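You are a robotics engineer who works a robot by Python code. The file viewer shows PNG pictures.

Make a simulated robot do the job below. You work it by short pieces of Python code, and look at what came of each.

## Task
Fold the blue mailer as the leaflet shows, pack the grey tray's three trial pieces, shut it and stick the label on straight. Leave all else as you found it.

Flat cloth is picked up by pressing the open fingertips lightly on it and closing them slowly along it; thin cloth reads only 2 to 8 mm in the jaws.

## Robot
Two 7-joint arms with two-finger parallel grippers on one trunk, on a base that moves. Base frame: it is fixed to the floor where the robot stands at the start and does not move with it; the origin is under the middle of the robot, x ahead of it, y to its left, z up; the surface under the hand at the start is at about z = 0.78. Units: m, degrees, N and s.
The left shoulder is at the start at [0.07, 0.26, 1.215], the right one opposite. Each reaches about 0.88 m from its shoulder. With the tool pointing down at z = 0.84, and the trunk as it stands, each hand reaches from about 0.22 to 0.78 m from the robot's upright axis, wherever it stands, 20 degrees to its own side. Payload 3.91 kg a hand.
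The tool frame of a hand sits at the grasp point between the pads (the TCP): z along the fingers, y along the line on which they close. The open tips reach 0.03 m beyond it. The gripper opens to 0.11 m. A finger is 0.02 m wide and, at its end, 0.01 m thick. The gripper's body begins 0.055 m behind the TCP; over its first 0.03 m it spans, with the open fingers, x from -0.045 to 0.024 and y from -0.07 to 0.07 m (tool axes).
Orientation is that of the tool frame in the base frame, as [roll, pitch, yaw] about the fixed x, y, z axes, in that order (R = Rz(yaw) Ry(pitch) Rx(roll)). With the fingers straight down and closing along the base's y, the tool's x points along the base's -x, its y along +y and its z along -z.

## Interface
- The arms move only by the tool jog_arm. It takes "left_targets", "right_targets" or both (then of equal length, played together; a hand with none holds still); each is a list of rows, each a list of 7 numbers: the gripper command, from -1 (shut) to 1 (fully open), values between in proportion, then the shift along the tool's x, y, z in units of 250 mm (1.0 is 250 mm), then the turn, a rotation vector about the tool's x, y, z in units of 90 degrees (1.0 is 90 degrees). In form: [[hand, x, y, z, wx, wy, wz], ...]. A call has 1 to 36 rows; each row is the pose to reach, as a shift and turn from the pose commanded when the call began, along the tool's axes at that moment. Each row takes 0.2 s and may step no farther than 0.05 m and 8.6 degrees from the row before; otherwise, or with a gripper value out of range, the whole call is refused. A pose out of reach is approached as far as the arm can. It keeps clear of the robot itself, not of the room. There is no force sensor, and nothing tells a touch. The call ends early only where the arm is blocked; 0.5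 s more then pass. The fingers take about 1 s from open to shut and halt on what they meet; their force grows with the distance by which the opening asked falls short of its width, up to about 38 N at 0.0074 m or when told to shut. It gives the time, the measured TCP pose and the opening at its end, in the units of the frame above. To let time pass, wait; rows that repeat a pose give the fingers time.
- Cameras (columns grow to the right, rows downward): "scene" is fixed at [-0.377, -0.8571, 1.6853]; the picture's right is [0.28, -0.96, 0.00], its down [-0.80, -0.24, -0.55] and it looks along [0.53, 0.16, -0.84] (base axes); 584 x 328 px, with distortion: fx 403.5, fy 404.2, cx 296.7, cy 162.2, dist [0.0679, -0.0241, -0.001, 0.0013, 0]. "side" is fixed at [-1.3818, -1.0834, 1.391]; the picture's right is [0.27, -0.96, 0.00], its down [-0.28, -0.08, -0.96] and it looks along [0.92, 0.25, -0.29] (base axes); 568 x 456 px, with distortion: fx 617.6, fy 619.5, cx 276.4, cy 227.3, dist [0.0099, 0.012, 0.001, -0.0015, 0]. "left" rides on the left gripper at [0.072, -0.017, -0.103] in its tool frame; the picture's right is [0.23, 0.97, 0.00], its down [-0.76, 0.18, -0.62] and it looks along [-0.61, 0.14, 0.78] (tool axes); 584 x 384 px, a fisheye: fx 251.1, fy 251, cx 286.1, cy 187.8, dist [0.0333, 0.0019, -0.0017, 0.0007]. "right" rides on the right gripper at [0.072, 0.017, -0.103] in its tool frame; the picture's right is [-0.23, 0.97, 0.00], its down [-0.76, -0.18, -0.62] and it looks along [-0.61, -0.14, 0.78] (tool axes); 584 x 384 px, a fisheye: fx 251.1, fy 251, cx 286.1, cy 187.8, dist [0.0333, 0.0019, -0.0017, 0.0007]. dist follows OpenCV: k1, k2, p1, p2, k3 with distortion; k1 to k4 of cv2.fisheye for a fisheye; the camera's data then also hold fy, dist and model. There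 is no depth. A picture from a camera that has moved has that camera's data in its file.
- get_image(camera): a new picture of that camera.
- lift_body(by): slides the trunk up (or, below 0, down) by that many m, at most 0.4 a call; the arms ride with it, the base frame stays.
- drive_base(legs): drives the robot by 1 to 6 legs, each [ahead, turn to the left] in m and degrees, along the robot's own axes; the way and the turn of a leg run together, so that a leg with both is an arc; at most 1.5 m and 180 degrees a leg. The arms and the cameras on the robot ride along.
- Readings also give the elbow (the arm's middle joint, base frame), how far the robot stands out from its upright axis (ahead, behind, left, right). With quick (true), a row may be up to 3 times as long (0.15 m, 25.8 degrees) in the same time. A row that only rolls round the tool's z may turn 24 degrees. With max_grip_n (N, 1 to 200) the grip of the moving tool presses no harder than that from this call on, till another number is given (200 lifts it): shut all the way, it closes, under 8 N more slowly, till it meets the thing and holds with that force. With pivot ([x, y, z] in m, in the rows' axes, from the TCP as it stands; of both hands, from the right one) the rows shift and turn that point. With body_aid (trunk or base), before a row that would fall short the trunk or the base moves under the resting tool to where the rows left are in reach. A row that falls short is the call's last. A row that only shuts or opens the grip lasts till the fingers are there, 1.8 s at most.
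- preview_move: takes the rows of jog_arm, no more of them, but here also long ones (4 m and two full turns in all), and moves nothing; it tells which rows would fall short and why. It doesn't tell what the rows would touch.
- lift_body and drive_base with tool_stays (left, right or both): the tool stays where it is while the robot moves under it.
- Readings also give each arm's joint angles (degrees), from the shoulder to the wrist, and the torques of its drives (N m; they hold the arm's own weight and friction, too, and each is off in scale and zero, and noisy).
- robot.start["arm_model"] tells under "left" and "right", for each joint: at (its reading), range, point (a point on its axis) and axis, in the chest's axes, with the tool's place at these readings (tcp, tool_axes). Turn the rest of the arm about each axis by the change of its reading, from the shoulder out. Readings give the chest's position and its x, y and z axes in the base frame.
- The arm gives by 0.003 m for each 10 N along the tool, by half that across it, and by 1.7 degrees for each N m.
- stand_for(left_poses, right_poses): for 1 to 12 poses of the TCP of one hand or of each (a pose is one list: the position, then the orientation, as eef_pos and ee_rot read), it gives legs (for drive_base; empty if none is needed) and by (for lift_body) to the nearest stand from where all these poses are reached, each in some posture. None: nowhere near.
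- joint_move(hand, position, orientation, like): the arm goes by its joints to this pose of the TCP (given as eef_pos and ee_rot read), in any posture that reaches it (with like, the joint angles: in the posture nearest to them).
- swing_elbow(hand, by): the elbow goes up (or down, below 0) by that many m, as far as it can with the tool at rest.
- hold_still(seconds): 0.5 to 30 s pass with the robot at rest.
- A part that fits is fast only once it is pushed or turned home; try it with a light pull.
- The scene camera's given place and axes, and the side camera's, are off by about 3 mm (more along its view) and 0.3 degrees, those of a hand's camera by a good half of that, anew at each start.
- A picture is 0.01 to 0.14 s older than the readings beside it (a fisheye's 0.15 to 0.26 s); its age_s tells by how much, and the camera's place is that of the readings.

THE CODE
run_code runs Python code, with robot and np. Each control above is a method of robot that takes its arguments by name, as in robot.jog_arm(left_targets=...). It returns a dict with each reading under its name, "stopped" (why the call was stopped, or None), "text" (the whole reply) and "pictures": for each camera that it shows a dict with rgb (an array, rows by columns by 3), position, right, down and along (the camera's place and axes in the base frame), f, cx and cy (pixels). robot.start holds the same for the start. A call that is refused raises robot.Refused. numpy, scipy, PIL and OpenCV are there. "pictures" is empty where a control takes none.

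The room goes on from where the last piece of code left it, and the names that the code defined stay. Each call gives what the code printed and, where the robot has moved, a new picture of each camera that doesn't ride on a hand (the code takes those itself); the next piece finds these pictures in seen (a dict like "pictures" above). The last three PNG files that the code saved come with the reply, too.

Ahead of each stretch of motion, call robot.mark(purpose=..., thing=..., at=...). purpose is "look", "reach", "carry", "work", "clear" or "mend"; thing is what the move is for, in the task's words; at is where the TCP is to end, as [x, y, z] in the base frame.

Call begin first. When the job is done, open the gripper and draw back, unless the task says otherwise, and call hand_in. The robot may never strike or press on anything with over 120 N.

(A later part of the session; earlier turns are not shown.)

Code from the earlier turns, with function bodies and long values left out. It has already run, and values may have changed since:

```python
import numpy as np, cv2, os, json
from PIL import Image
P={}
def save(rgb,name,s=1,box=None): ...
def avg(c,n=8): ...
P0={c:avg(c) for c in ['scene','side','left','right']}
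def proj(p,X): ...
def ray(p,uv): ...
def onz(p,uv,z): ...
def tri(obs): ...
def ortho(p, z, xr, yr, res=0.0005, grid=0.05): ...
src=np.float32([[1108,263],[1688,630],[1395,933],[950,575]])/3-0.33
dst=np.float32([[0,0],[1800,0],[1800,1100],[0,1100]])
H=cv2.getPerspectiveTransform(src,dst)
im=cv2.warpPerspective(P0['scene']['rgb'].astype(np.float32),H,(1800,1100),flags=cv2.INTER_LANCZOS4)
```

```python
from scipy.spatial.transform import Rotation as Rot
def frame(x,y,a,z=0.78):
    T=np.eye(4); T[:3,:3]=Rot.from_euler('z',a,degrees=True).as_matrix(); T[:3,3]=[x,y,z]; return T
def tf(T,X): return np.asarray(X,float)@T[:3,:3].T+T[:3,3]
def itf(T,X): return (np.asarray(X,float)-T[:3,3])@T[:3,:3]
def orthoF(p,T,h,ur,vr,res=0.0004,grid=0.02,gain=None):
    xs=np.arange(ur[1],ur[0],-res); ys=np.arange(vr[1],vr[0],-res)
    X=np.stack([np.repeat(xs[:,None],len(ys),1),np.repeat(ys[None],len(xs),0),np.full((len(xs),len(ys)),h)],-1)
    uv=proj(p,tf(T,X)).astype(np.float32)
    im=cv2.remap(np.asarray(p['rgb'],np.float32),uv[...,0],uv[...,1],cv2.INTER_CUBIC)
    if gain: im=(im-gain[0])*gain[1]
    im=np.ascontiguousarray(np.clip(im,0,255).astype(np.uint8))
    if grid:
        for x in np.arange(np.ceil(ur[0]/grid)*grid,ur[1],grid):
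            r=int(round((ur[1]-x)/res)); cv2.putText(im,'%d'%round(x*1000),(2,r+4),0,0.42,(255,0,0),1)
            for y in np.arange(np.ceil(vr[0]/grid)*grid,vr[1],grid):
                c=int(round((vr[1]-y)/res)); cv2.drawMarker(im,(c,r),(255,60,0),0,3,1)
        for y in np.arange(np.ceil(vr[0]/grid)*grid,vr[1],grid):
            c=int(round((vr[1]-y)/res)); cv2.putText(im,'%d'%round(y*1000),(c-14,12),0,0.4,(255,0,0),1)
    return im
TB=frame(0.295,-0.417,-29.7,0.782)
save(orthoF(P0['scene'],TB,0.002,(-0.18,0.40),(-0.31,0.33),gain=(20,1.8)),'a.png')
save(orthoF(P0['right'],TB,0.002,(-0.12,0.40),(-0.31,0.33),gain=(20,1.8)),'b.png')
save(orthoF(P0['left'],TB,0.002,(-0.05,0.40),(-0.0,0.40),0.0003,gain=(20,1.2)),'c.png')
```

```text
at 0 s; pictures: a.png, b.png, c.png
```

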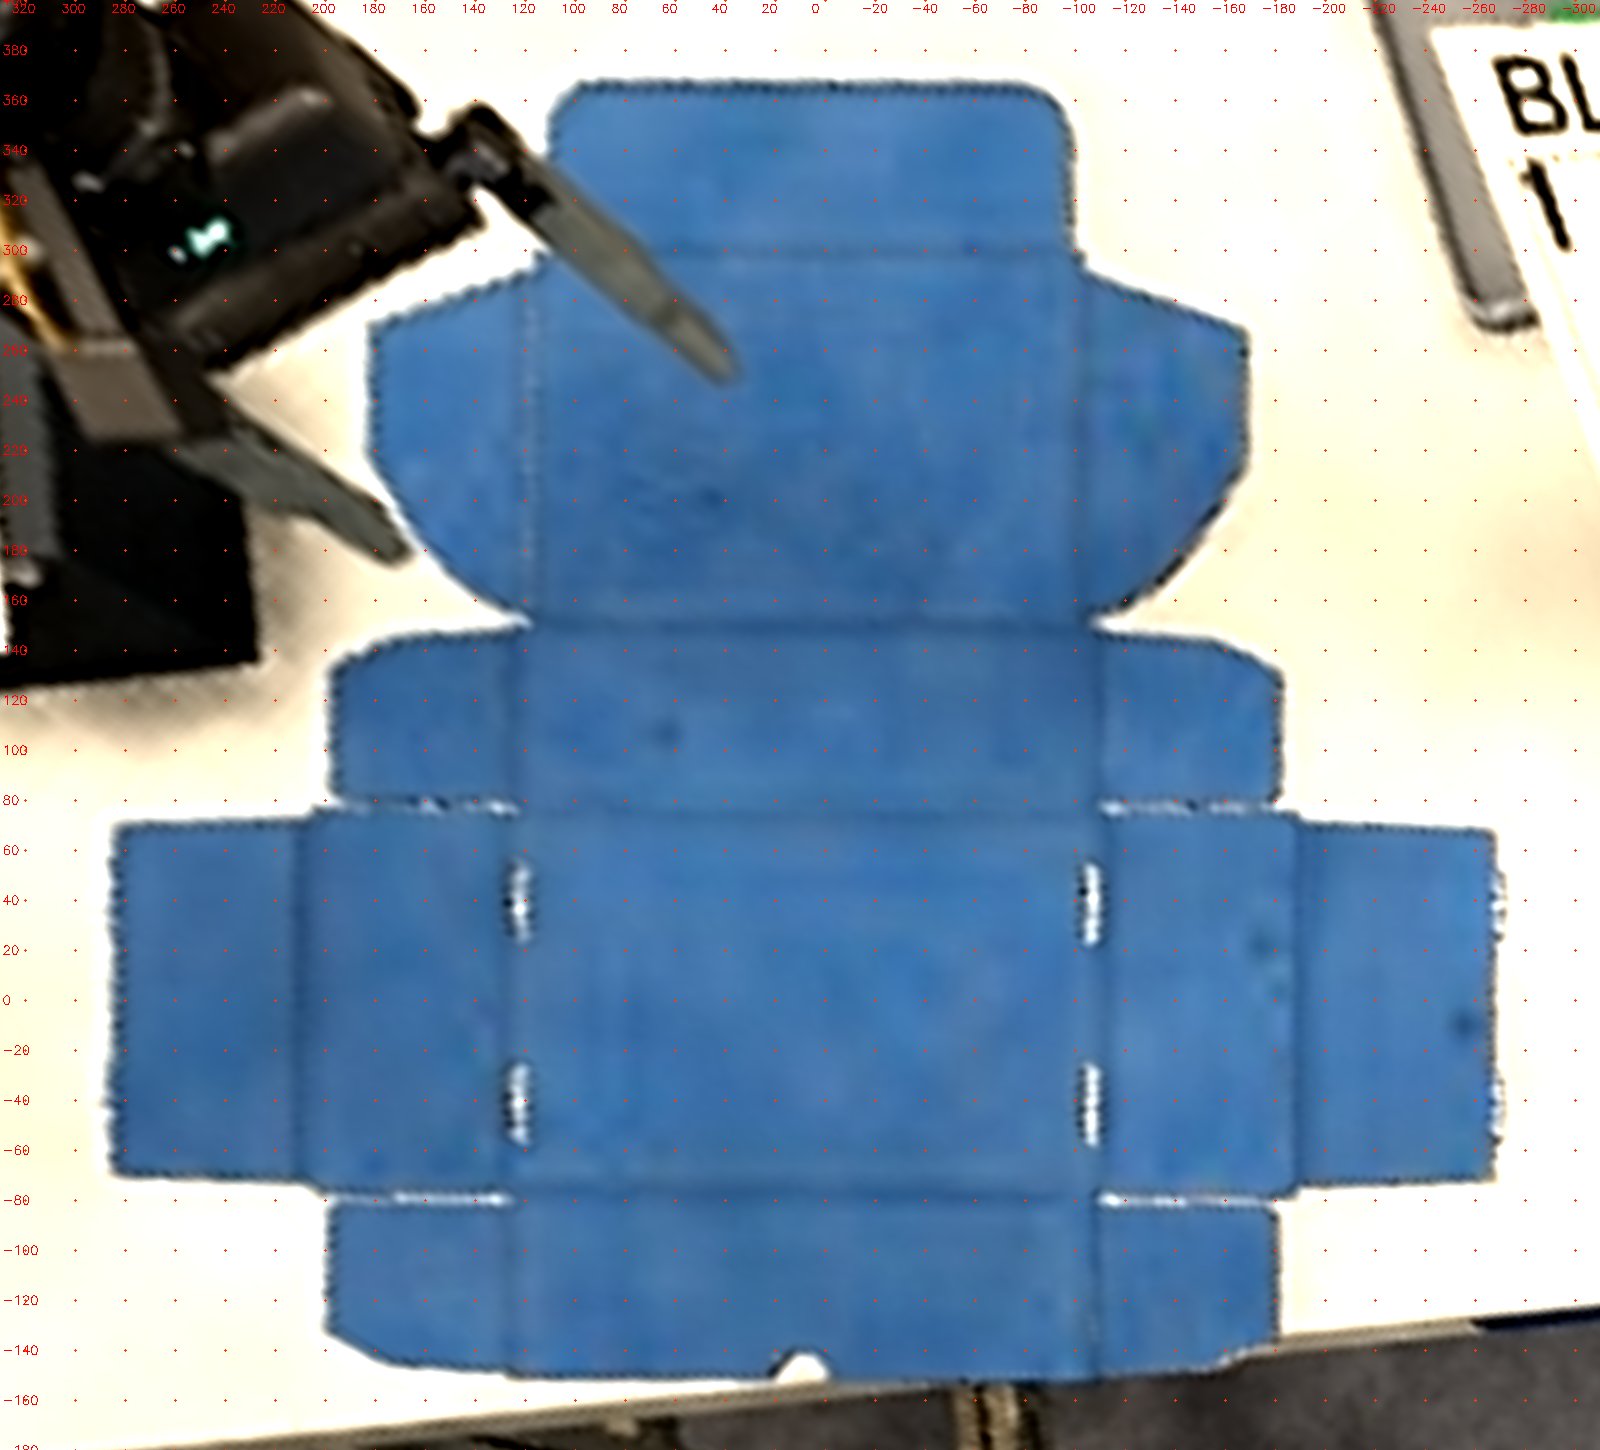

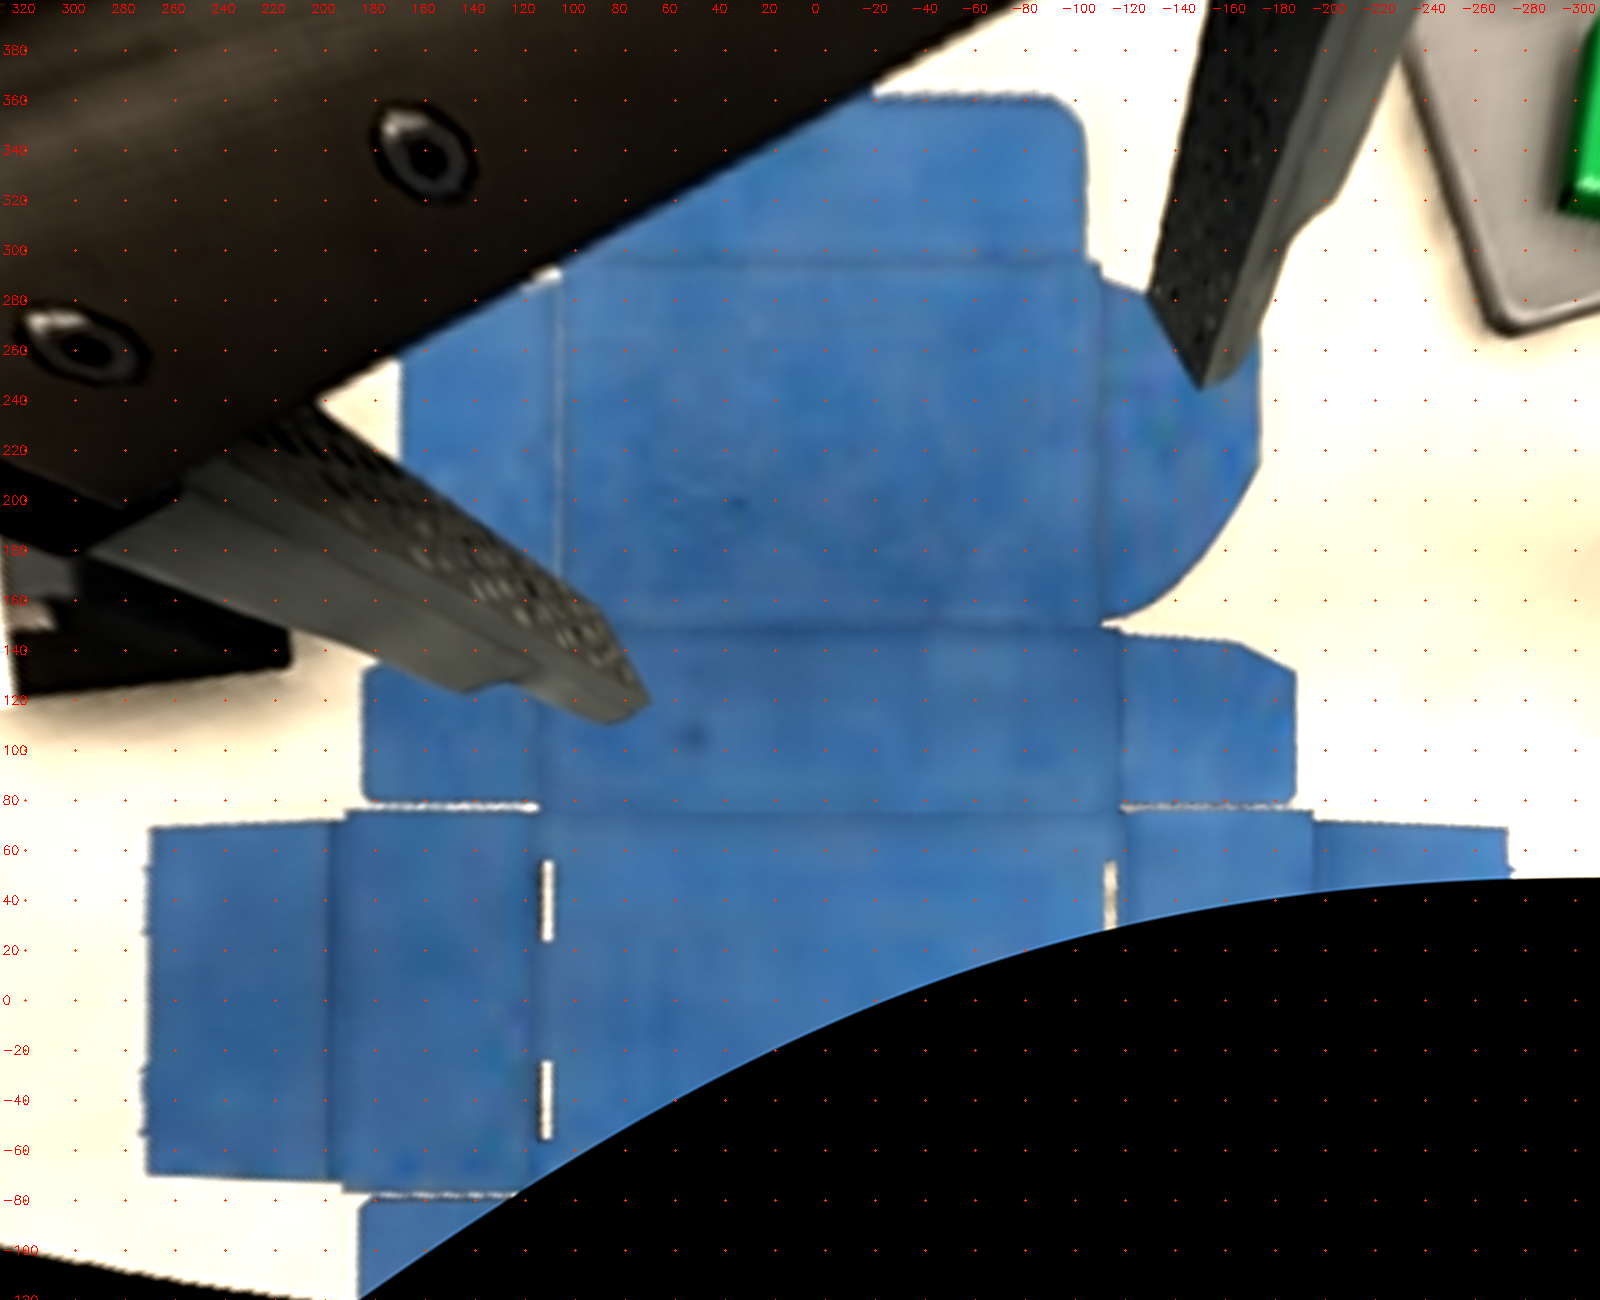

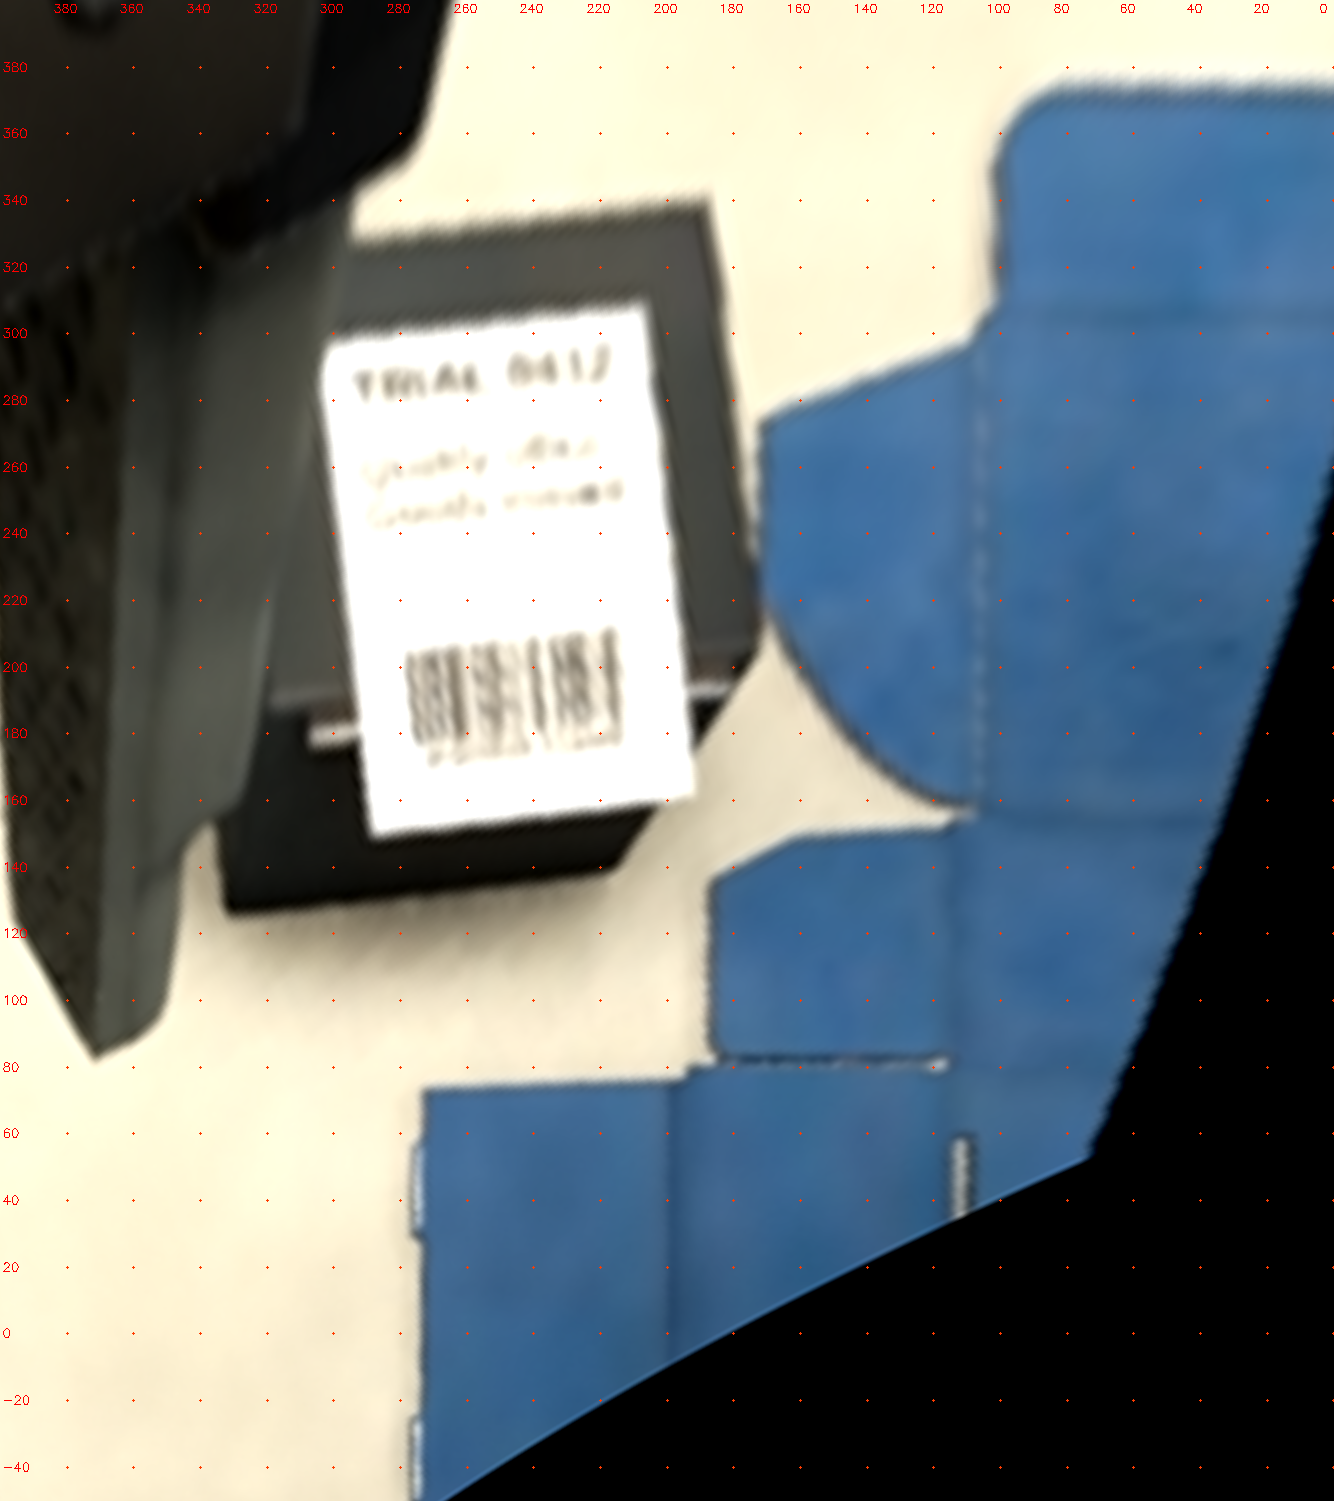

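```python
from scipy.optimize import least_squares
def o2px(p,col,row,u1,v1,res,T=TB,h=0.002): return proj(p,tf(T,[u1-row*res,v1-col*res,h]))
feat={'scene':{'sLB':(518,903),'sLF':(517,1103),'sRB':(1091,903),'sRF':(1091,1104),'iLB':(112,823),'iLF':(110,1176),'iRB':(1497,829),'iRF':(1496,1183),'dR':(1250,330),'dL':(368,325),'eR':(1284,675),'eL':(328,672),'spot':(666,734),'cLB':(517,808),'cRB':(1100,808),'spot2':(710,497)},
'right':{'sLB':(547,901),'sLF':(546,1100),'iLB':(149,828),'iLF':(146,1174),'iRB':(1508,828),'cLB':(538,807),'cRB':(1122,807),'eR':(1296,671),'spot':(693,737),'spot2':(738,503)},
'left':{'iLB':(423,1088),'cLB':(947,1064),'eL':(710,882),'dL':(760,424)}}
obs=[]
for c in feat:
    for k,(col,row) in feat[c].items():
        obs.append((c,k,o2px(P0[c],col,row,0.40,0.40 if c=='left' else 0.33,0.0003 if c=='left' else 0.0004)))
for k,(col,row) in {'iLB':(668,351),'iLF':(425,413),'iRB':(1480,627),'iRF':(1226,718),'sLB':(825,433),'sLF':(680,473),'sRB':(1158,548),'sRF':(1013,597),'dR':(1625,464),'eR':(1436,541)}.items():
    obs.append(('side',k,np.array([80+(col+.5)/7-.5,170+(row+.5)/7-.5])))
def corr(p,d):
    q=dict(p); Rm=Rot.from_rotvec(d[3:]).as_matrix()
    q['position']=p['position']+d[:3]
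    for k in ['right','down','along']: q[k]=Rm@p[k]
    return q
keys=sorted({o[1] for o in obs}); cams=['scene','side','left','right']
def res(x):
    C={c:corr(P0[c],x[6*i:6*i+6]) for i,c in enumerate(cams)}; z=x[24]
    pts={k:np.r_[x[25+2*i:27+2*i],z] for i,k in enumerate(keys)}
    r=[(proj(C[c],pts[k])-uv)/0.35 for c,k,uv in obs]
    for i,c in enumerate(cams):
        s=1 if i<2 else 0.55
        r+= [x[6*i:6*i+3]/(0.003*s),x[6*i+3:6*i+6]/np.radians(0.25*s)]
    return np.concatenate(r)
x0=np.r_[np.zeros(24),0.782,np.concatenate([onz(P0['scene'],[o[2] for o in obs if o[1]==k and o[0]=='scene'][0],0.782)[:2] for k in keys])]
s=least_squares(res,x0); x=s.x; cov=np.linalg.inv(s.jac.T@s.jac)
print('z',x[24],np.sqrt(cov[24,24]),'cost',s.cost)
for i,c in enumerate(cams): print(c,np.round(x[6*i:6*i+3]*1000,1),np.round(np.degrees(x[6*i+3:6*i+6]),2))
for i,k in enumerate(keys): print(k,np.round(itf(TB,np.r_[x[25+2*i:27+2*i],x[24]])*1000,1))
CORR={c:x[6*i:6*i+6].copy() for i,c in enumerate(cams)}
save(np.clip((P0['scene']['rgb']-5)*1.8,0,255),'a.png',12,(205,0,300,75))
save(np.clip((P0['side']['rgb']-5)*1.8,0,255),'b.png',8,(180,25,310,200))
```

```text
z 0.782189578514543 0.0015311955710982255 cost 12.09679233927493
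scene [ 0.4 -2.3 -0.7] [-0.32  0.09 -0.03]
side [ 0.7  0.4 -0.6] [-0.08  0.24 -0.2 ]
left [-1.2  1.2 -1. ] [0.06 0.07 0.02]
right [ 0.9 -0.7  1.4] [-0.07 -0.03 -0.08]
cLB [ 79.2 116.    0.2]
cRB [  79.  -119.5    0.2]
dL [2.709e+02 1.726e+02 2.000e-01]
dR [ 2.701e+02 -1.776e+02  2.000e-01]
eL [133.2 187.7   0.2]
eR [ 133.8 -190.3    0.2]
iLB [7.140e+01 2.736e+02 2.000e-01]
iLF [-6.860e+01  2.745e+02  2.000e-01]
iRB [ 7.05e+01 -2.76e+02  2.00e-01]
iRF [-7.050e+01 -2.761e+02  2.000e-01]
sLB [ 41.3 112.8   0.2]
sLF [-39.2 113.3   0.2]
sRB [  41.5 -114.5    0.2]
sRF [ -39.3 -114.8    0.2]
spot [107.6  53.8   0.2]
spot2 [2.023e+02 3.560e+01 2.000e-01]
at 0 s; pictures: a.png, b.png
```

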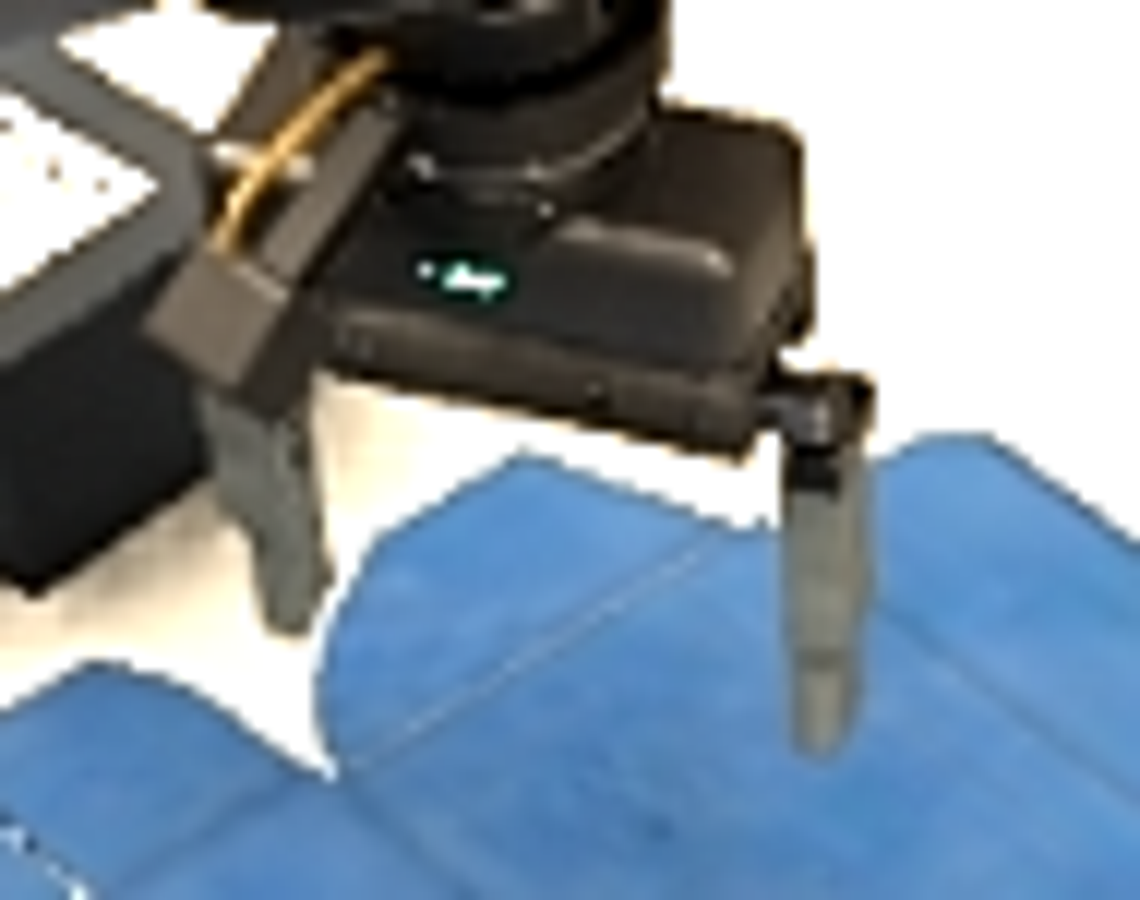

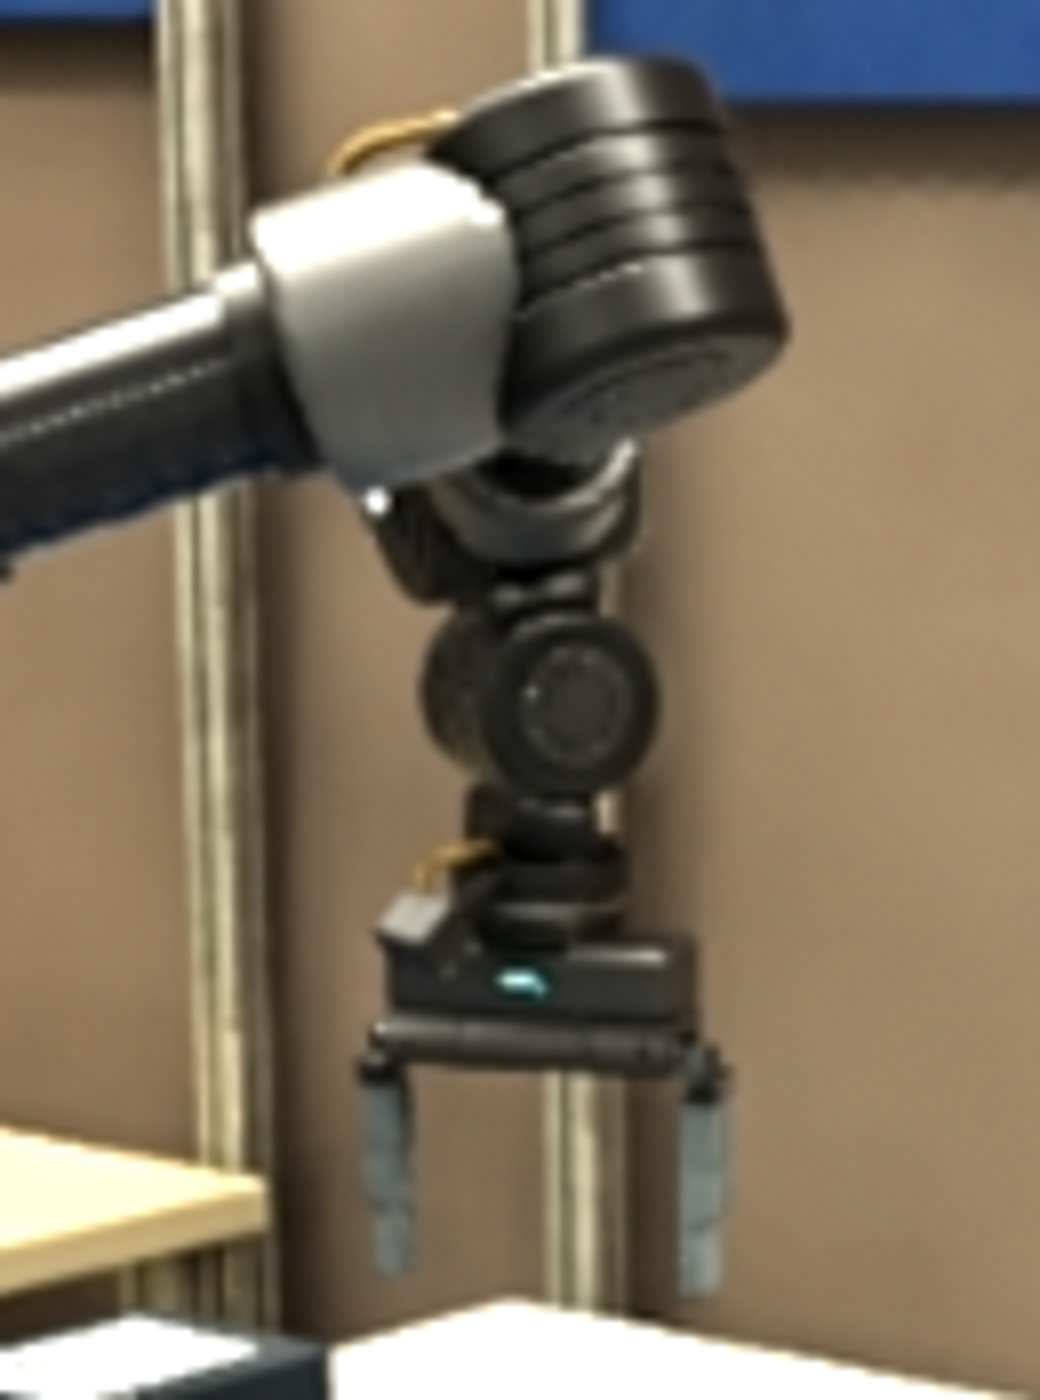

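```python
def pose(pos,rpy):
    T=np.eye(4); T[:3,:3]=Rot.from_euler('xyz',rpy,degrees=True).as_matrix(); T[:3,3]=pos; return T
def meas(r,h): return pose(r[h+'_eef_pos'],r[h+'_ee_rot'])
S=robot.start
Tl=meas(S,'left')
# plane frame: u=-tool z, v=tool y, h=tool x
M=np.eye(4); M[:3,0]=[0,0,-1]; M[:3,1]=[0,1,0]; M[:3,2]=[1,0,0]
save(orthoF(P0['left'],Tl@M,0.010,(-0.04,0.07),(-0.09,0.09),0.000125,0.005*2,gain=(0,1.5)),'a.png')
M2=np.eye(4); M2[:3,0]=[0,0,-1]; M2[:3,1]=[-1,0,0]; M2[:3,2]=[0,1,0]
save(orthoF(P0['left'],Tl@M2,0.055,(-0.04,0.07),(-0.04,0.04),0.000125,0.01,gain=(0,2)),'b.png')
AM=S['arm_model']
def fk(h,q,full=False):
    m=AM[h]; T=np.eye(4); pts=[]; axs=[]
    for i in range(7):
        a=np.array(m['axis'][i]); a=a/np.linalg.norm(a); p=np.array(m['point'][i])
        pts.append(tf(T,p)); axs.append(T[:3,:3]@a)
        Ri=Rot.from_rotvec(a*np.radians(q[i]-m['at'][i])).as_matrix()
        Ti=np.eye(4); Ti[:3,:3]=Ri; Ti[:3,3]=p-Ri@p; T=T@Ti
    E=np.eye(4); E[:3,:3]=Rot.from_matrix(np.array(m['tool_axes']).T).as_matrix(); E[:3,3]=m['tcp']
    E=T@E
    return (E,np.array(pts),np.array(axs)) if full else E
for h in ['left','right']:
    print(np.round(fk(h,[0,0,0,0,0,0,0],True)[1],3)); print(np.round(fk(h,[0,0,0,0,0,0,0],True)[2],2)); print(np.round(fk(h,[0]*7),3))
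r=robot.preview_move(right_targets=[[1,0,0,0.2,0,0,0]])
print(r['text']); print(r.keys())
help(robot)
```

```text
[[ 0.07   0.188  0.   ]
 [ 0.07   0.26  -0.   ]
 [ 0.07   0.26  -0.114]
 [ 0.101  0.26  -0.378]
 [ 0.07   0.26  -0.611]
 [ 0.07   0.26  -0.688]
 [ 0.07   0.26  -0.743]]
[[ 0. -1.  0.]
 [ 1. -0.  0.]
 [-0.  0.  1.]
 [-0. -1.  0.]
 [ 1. -0.  0.]
 [-0. -1.  0.]
 [-0.  0.  1.]]
[[-1.     0.     0.     0.07 ]
 [ 0.     1.    -0.     0.26 ]
 [-0.    -0.    -1.    -0.878]
 [ 0.     0.     0.     1.   ]]
[[ 0.07  -0.188  0.   ]
 [ 0.07  -0.26   0.   ]
 [ 0.07  -0.26  -0.113]
 [ 0.101 -0.26  -0.378]
 [ 0.07  -0.26  -0.61 ]
 [ 0.07  -0.26  -0.688]
 [ 0.07  -0.26  -0.743]]
[[ 0. -1.  0.]
 [-1. -0. -0.]
 [ 0. -0. -1.]
 [ 0. -1.  0.]
 [-1. -0. -0.]
 [ 0. -1.  0.]
 [ 0. -0. -1.]]
[[-1.    -0.     0.     0.07 ]
 [-0.     1.    -0.    -0.26 ]
 [-0.    -0.    -1.    -0.878]
 [ 0.     0.     0.     1.   ]]
every row is in reach
dict_keys(['stopped', 'text', 'every row is in reach', 'pictures'])
Help on Robot in module __main__ object:

class Robot(builtins.object)
 |  Methods defined here:
 |
 |  __getattr__(self, name)
 |
 |  __init__(self)
 |      Initialize self.  See help(type(self)) for accurate signature.
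 |
 |  ----------------------------------------------------------------------
 |  Data descriptors defined here:
 |
 |  __dict__
 |      dictionary for instance variables
 |
 |  __weakref__
 |      list of weak references to the object
 |
 |  ----------------------------------------------------------------------
 |  Data and other attributes defined here:
 |
 |  Refused = <class '__main__.Refused'>
at 0 s; pictures: scene, side, a.png, b.png
```

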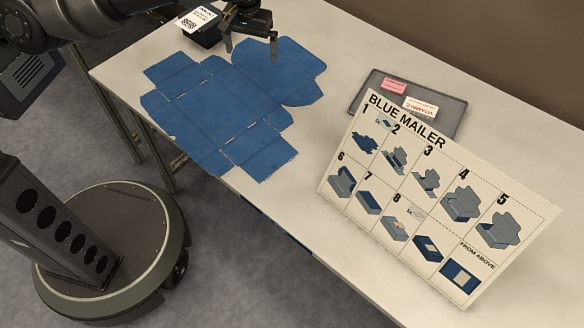

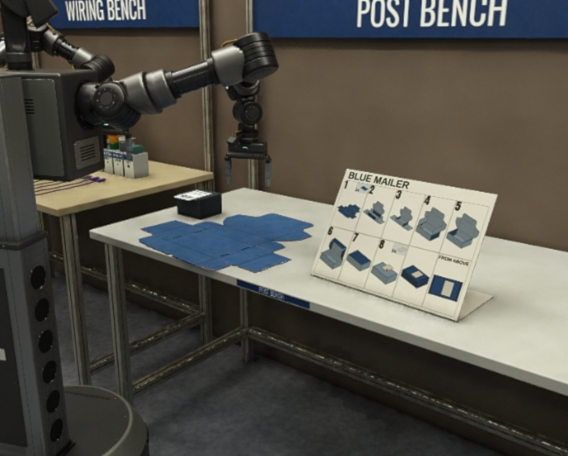

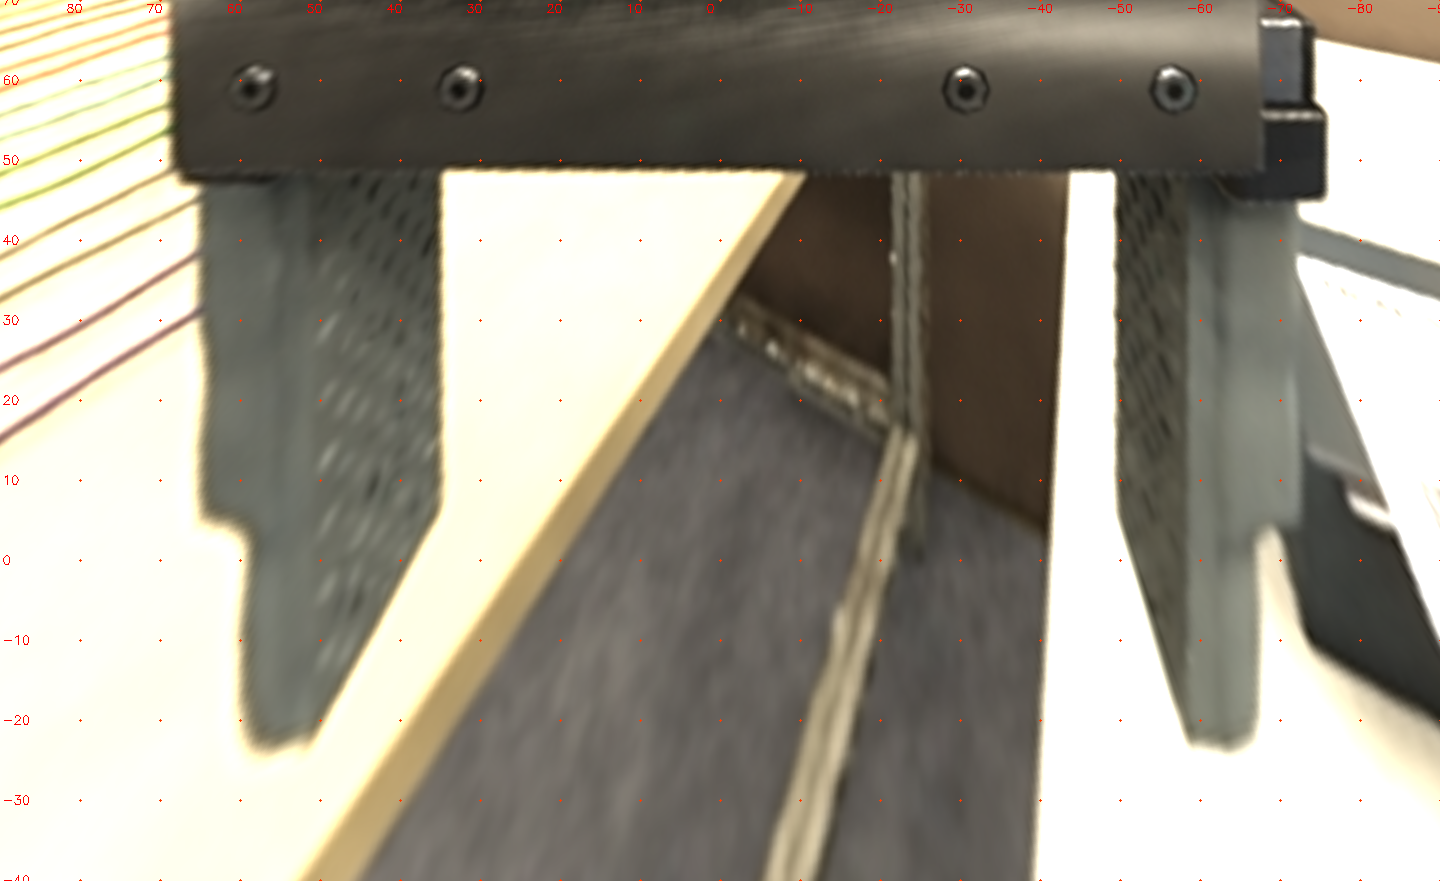

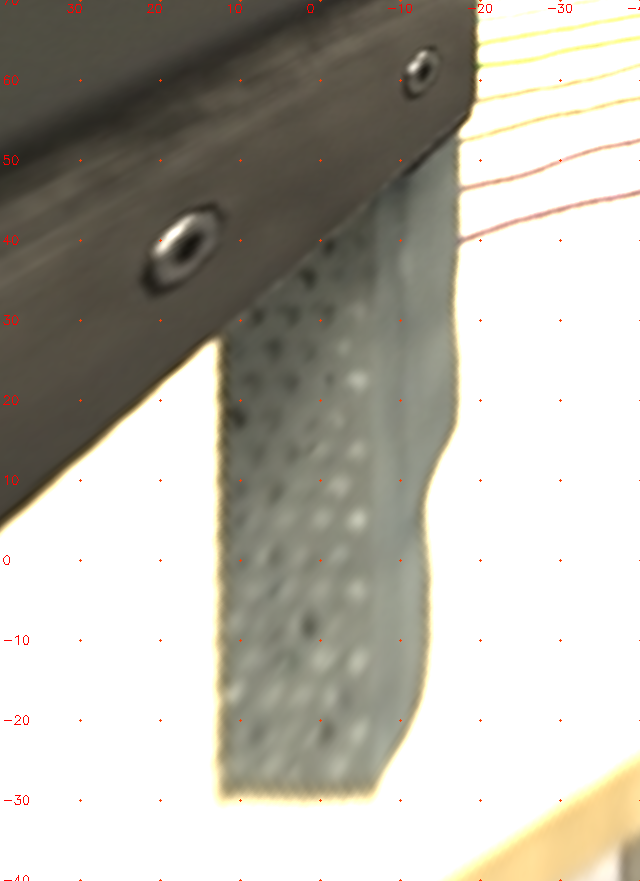

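```python
def fix(p,c):
    return corr(p,CORR[c]) if c in('scene','side') else p
def boxlines(lo,hi):
    L=[]
    for a in range(3):
        b,c=[i for i in range(3) if i!=a]
        for sb in (lo,hi):
            for sc in (lo,hi):
                p=np.zeros(3); p[b]=sb[b]; p[c]=sc[c]; q=p.copy(); p[a]=lo[a]; q[a]=hi[a]; L.append(np.array([p,q]))
    return L
def overlay(p,lines,box=None,s=4,gain=(0,1),col=(255,0,0)):
    im=Image.fromarray(np.clip((np.asarray(p['rgb'],float)-gain[0])*gain[1],0,255).astype(np.uint8))
    if box is None: box=(0,0,im.width,im.height)
    im=im.crop(box); im=np.array(im.resize((int(im.width*s),int(im.height*s)),Image.BICUBIC))
    for L in lines:
        cc=col
        if isinstance(L,tuple): L,cc=L
        pts=np.concatenate([np.linspace(L[i],L[i+1],8) for i in range(len(L)-1)])
        uv=(proj(p,pts)-box[:2]+0.5)*s-0.5
        cv2.polylines(im,[np.round(uv*8).astype(np.int32)],False,cc,1,cv2.LINE_AA,3)
    return im
def fingerlines(T,w,tip=0.027):
    L=boxlines([-0.01,w/2,-0.005],[0.01,w/2+0.009,tip])+boxlines([-0.01,-w/2-0.009,-0.005],[0.01,-w/2,tip])+boxlines([-0.045,-0.07,-0.085],[0.024,0.07,-0.055])
    return [tf(T,l) for l in L]
Tr=meas(S,'right')
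a=overlay(fix(P0['scene'],'scene'),fingerlines(Tr,0.11),(205,0,300,75),10,(5,1.6))
b=overlay(fix(P0['side'],'side'),fingerlines(Tr,0.11),(205,125,290,200),10,(5,1.6))
save(np.hstack([a,b]),'a.png')
def camnom(h,T):
    sg=-1 if h=='left' else 1
    p=dict(P0[h]); p['position']=tf(T,[0.072,0.017*sg,-0.103]); return p
save(np.vstack([orthoF(camnom('right',Tr),Tr@M,0.010,(-0.04,0.06),(-0.09,0.09),0.000125,0.01,gain=(0,2)),orthoF(camnom('left',Tl),Tl@M,0.010,(-0.04,0.06),(-0.09,0.09),0.000125,0.01,gain=(0,1.2))]),'b.png')
for h,T in (('left',Tl),('right',Tr)):
    print(h,np.round(itf(T,P0[h]['position']),4),[np.round(T[:3,:3].T@P0[h][k],4) for k in('right','down','along')])
print(robot.get_image(camera='left')['text'])
```

```text
left [ 0.0718 -0.0193 -0.1046] [array([ 0.2276,  0.9737, -0.0019]), array([-0.7602,  0.1765, -0.6253]), array([-0.6086,  0.1438,  0.7805])]
right [ 0.0712  0.0167 -0.1022] [array([-0.2289,  0.9735, -0.0024]), array([-0.761 , -0.1804, -0.6232]), array([-0.607 , -0.1408,  0.7821])]
taken
at 0 s; pictures: a.png, b.png
```

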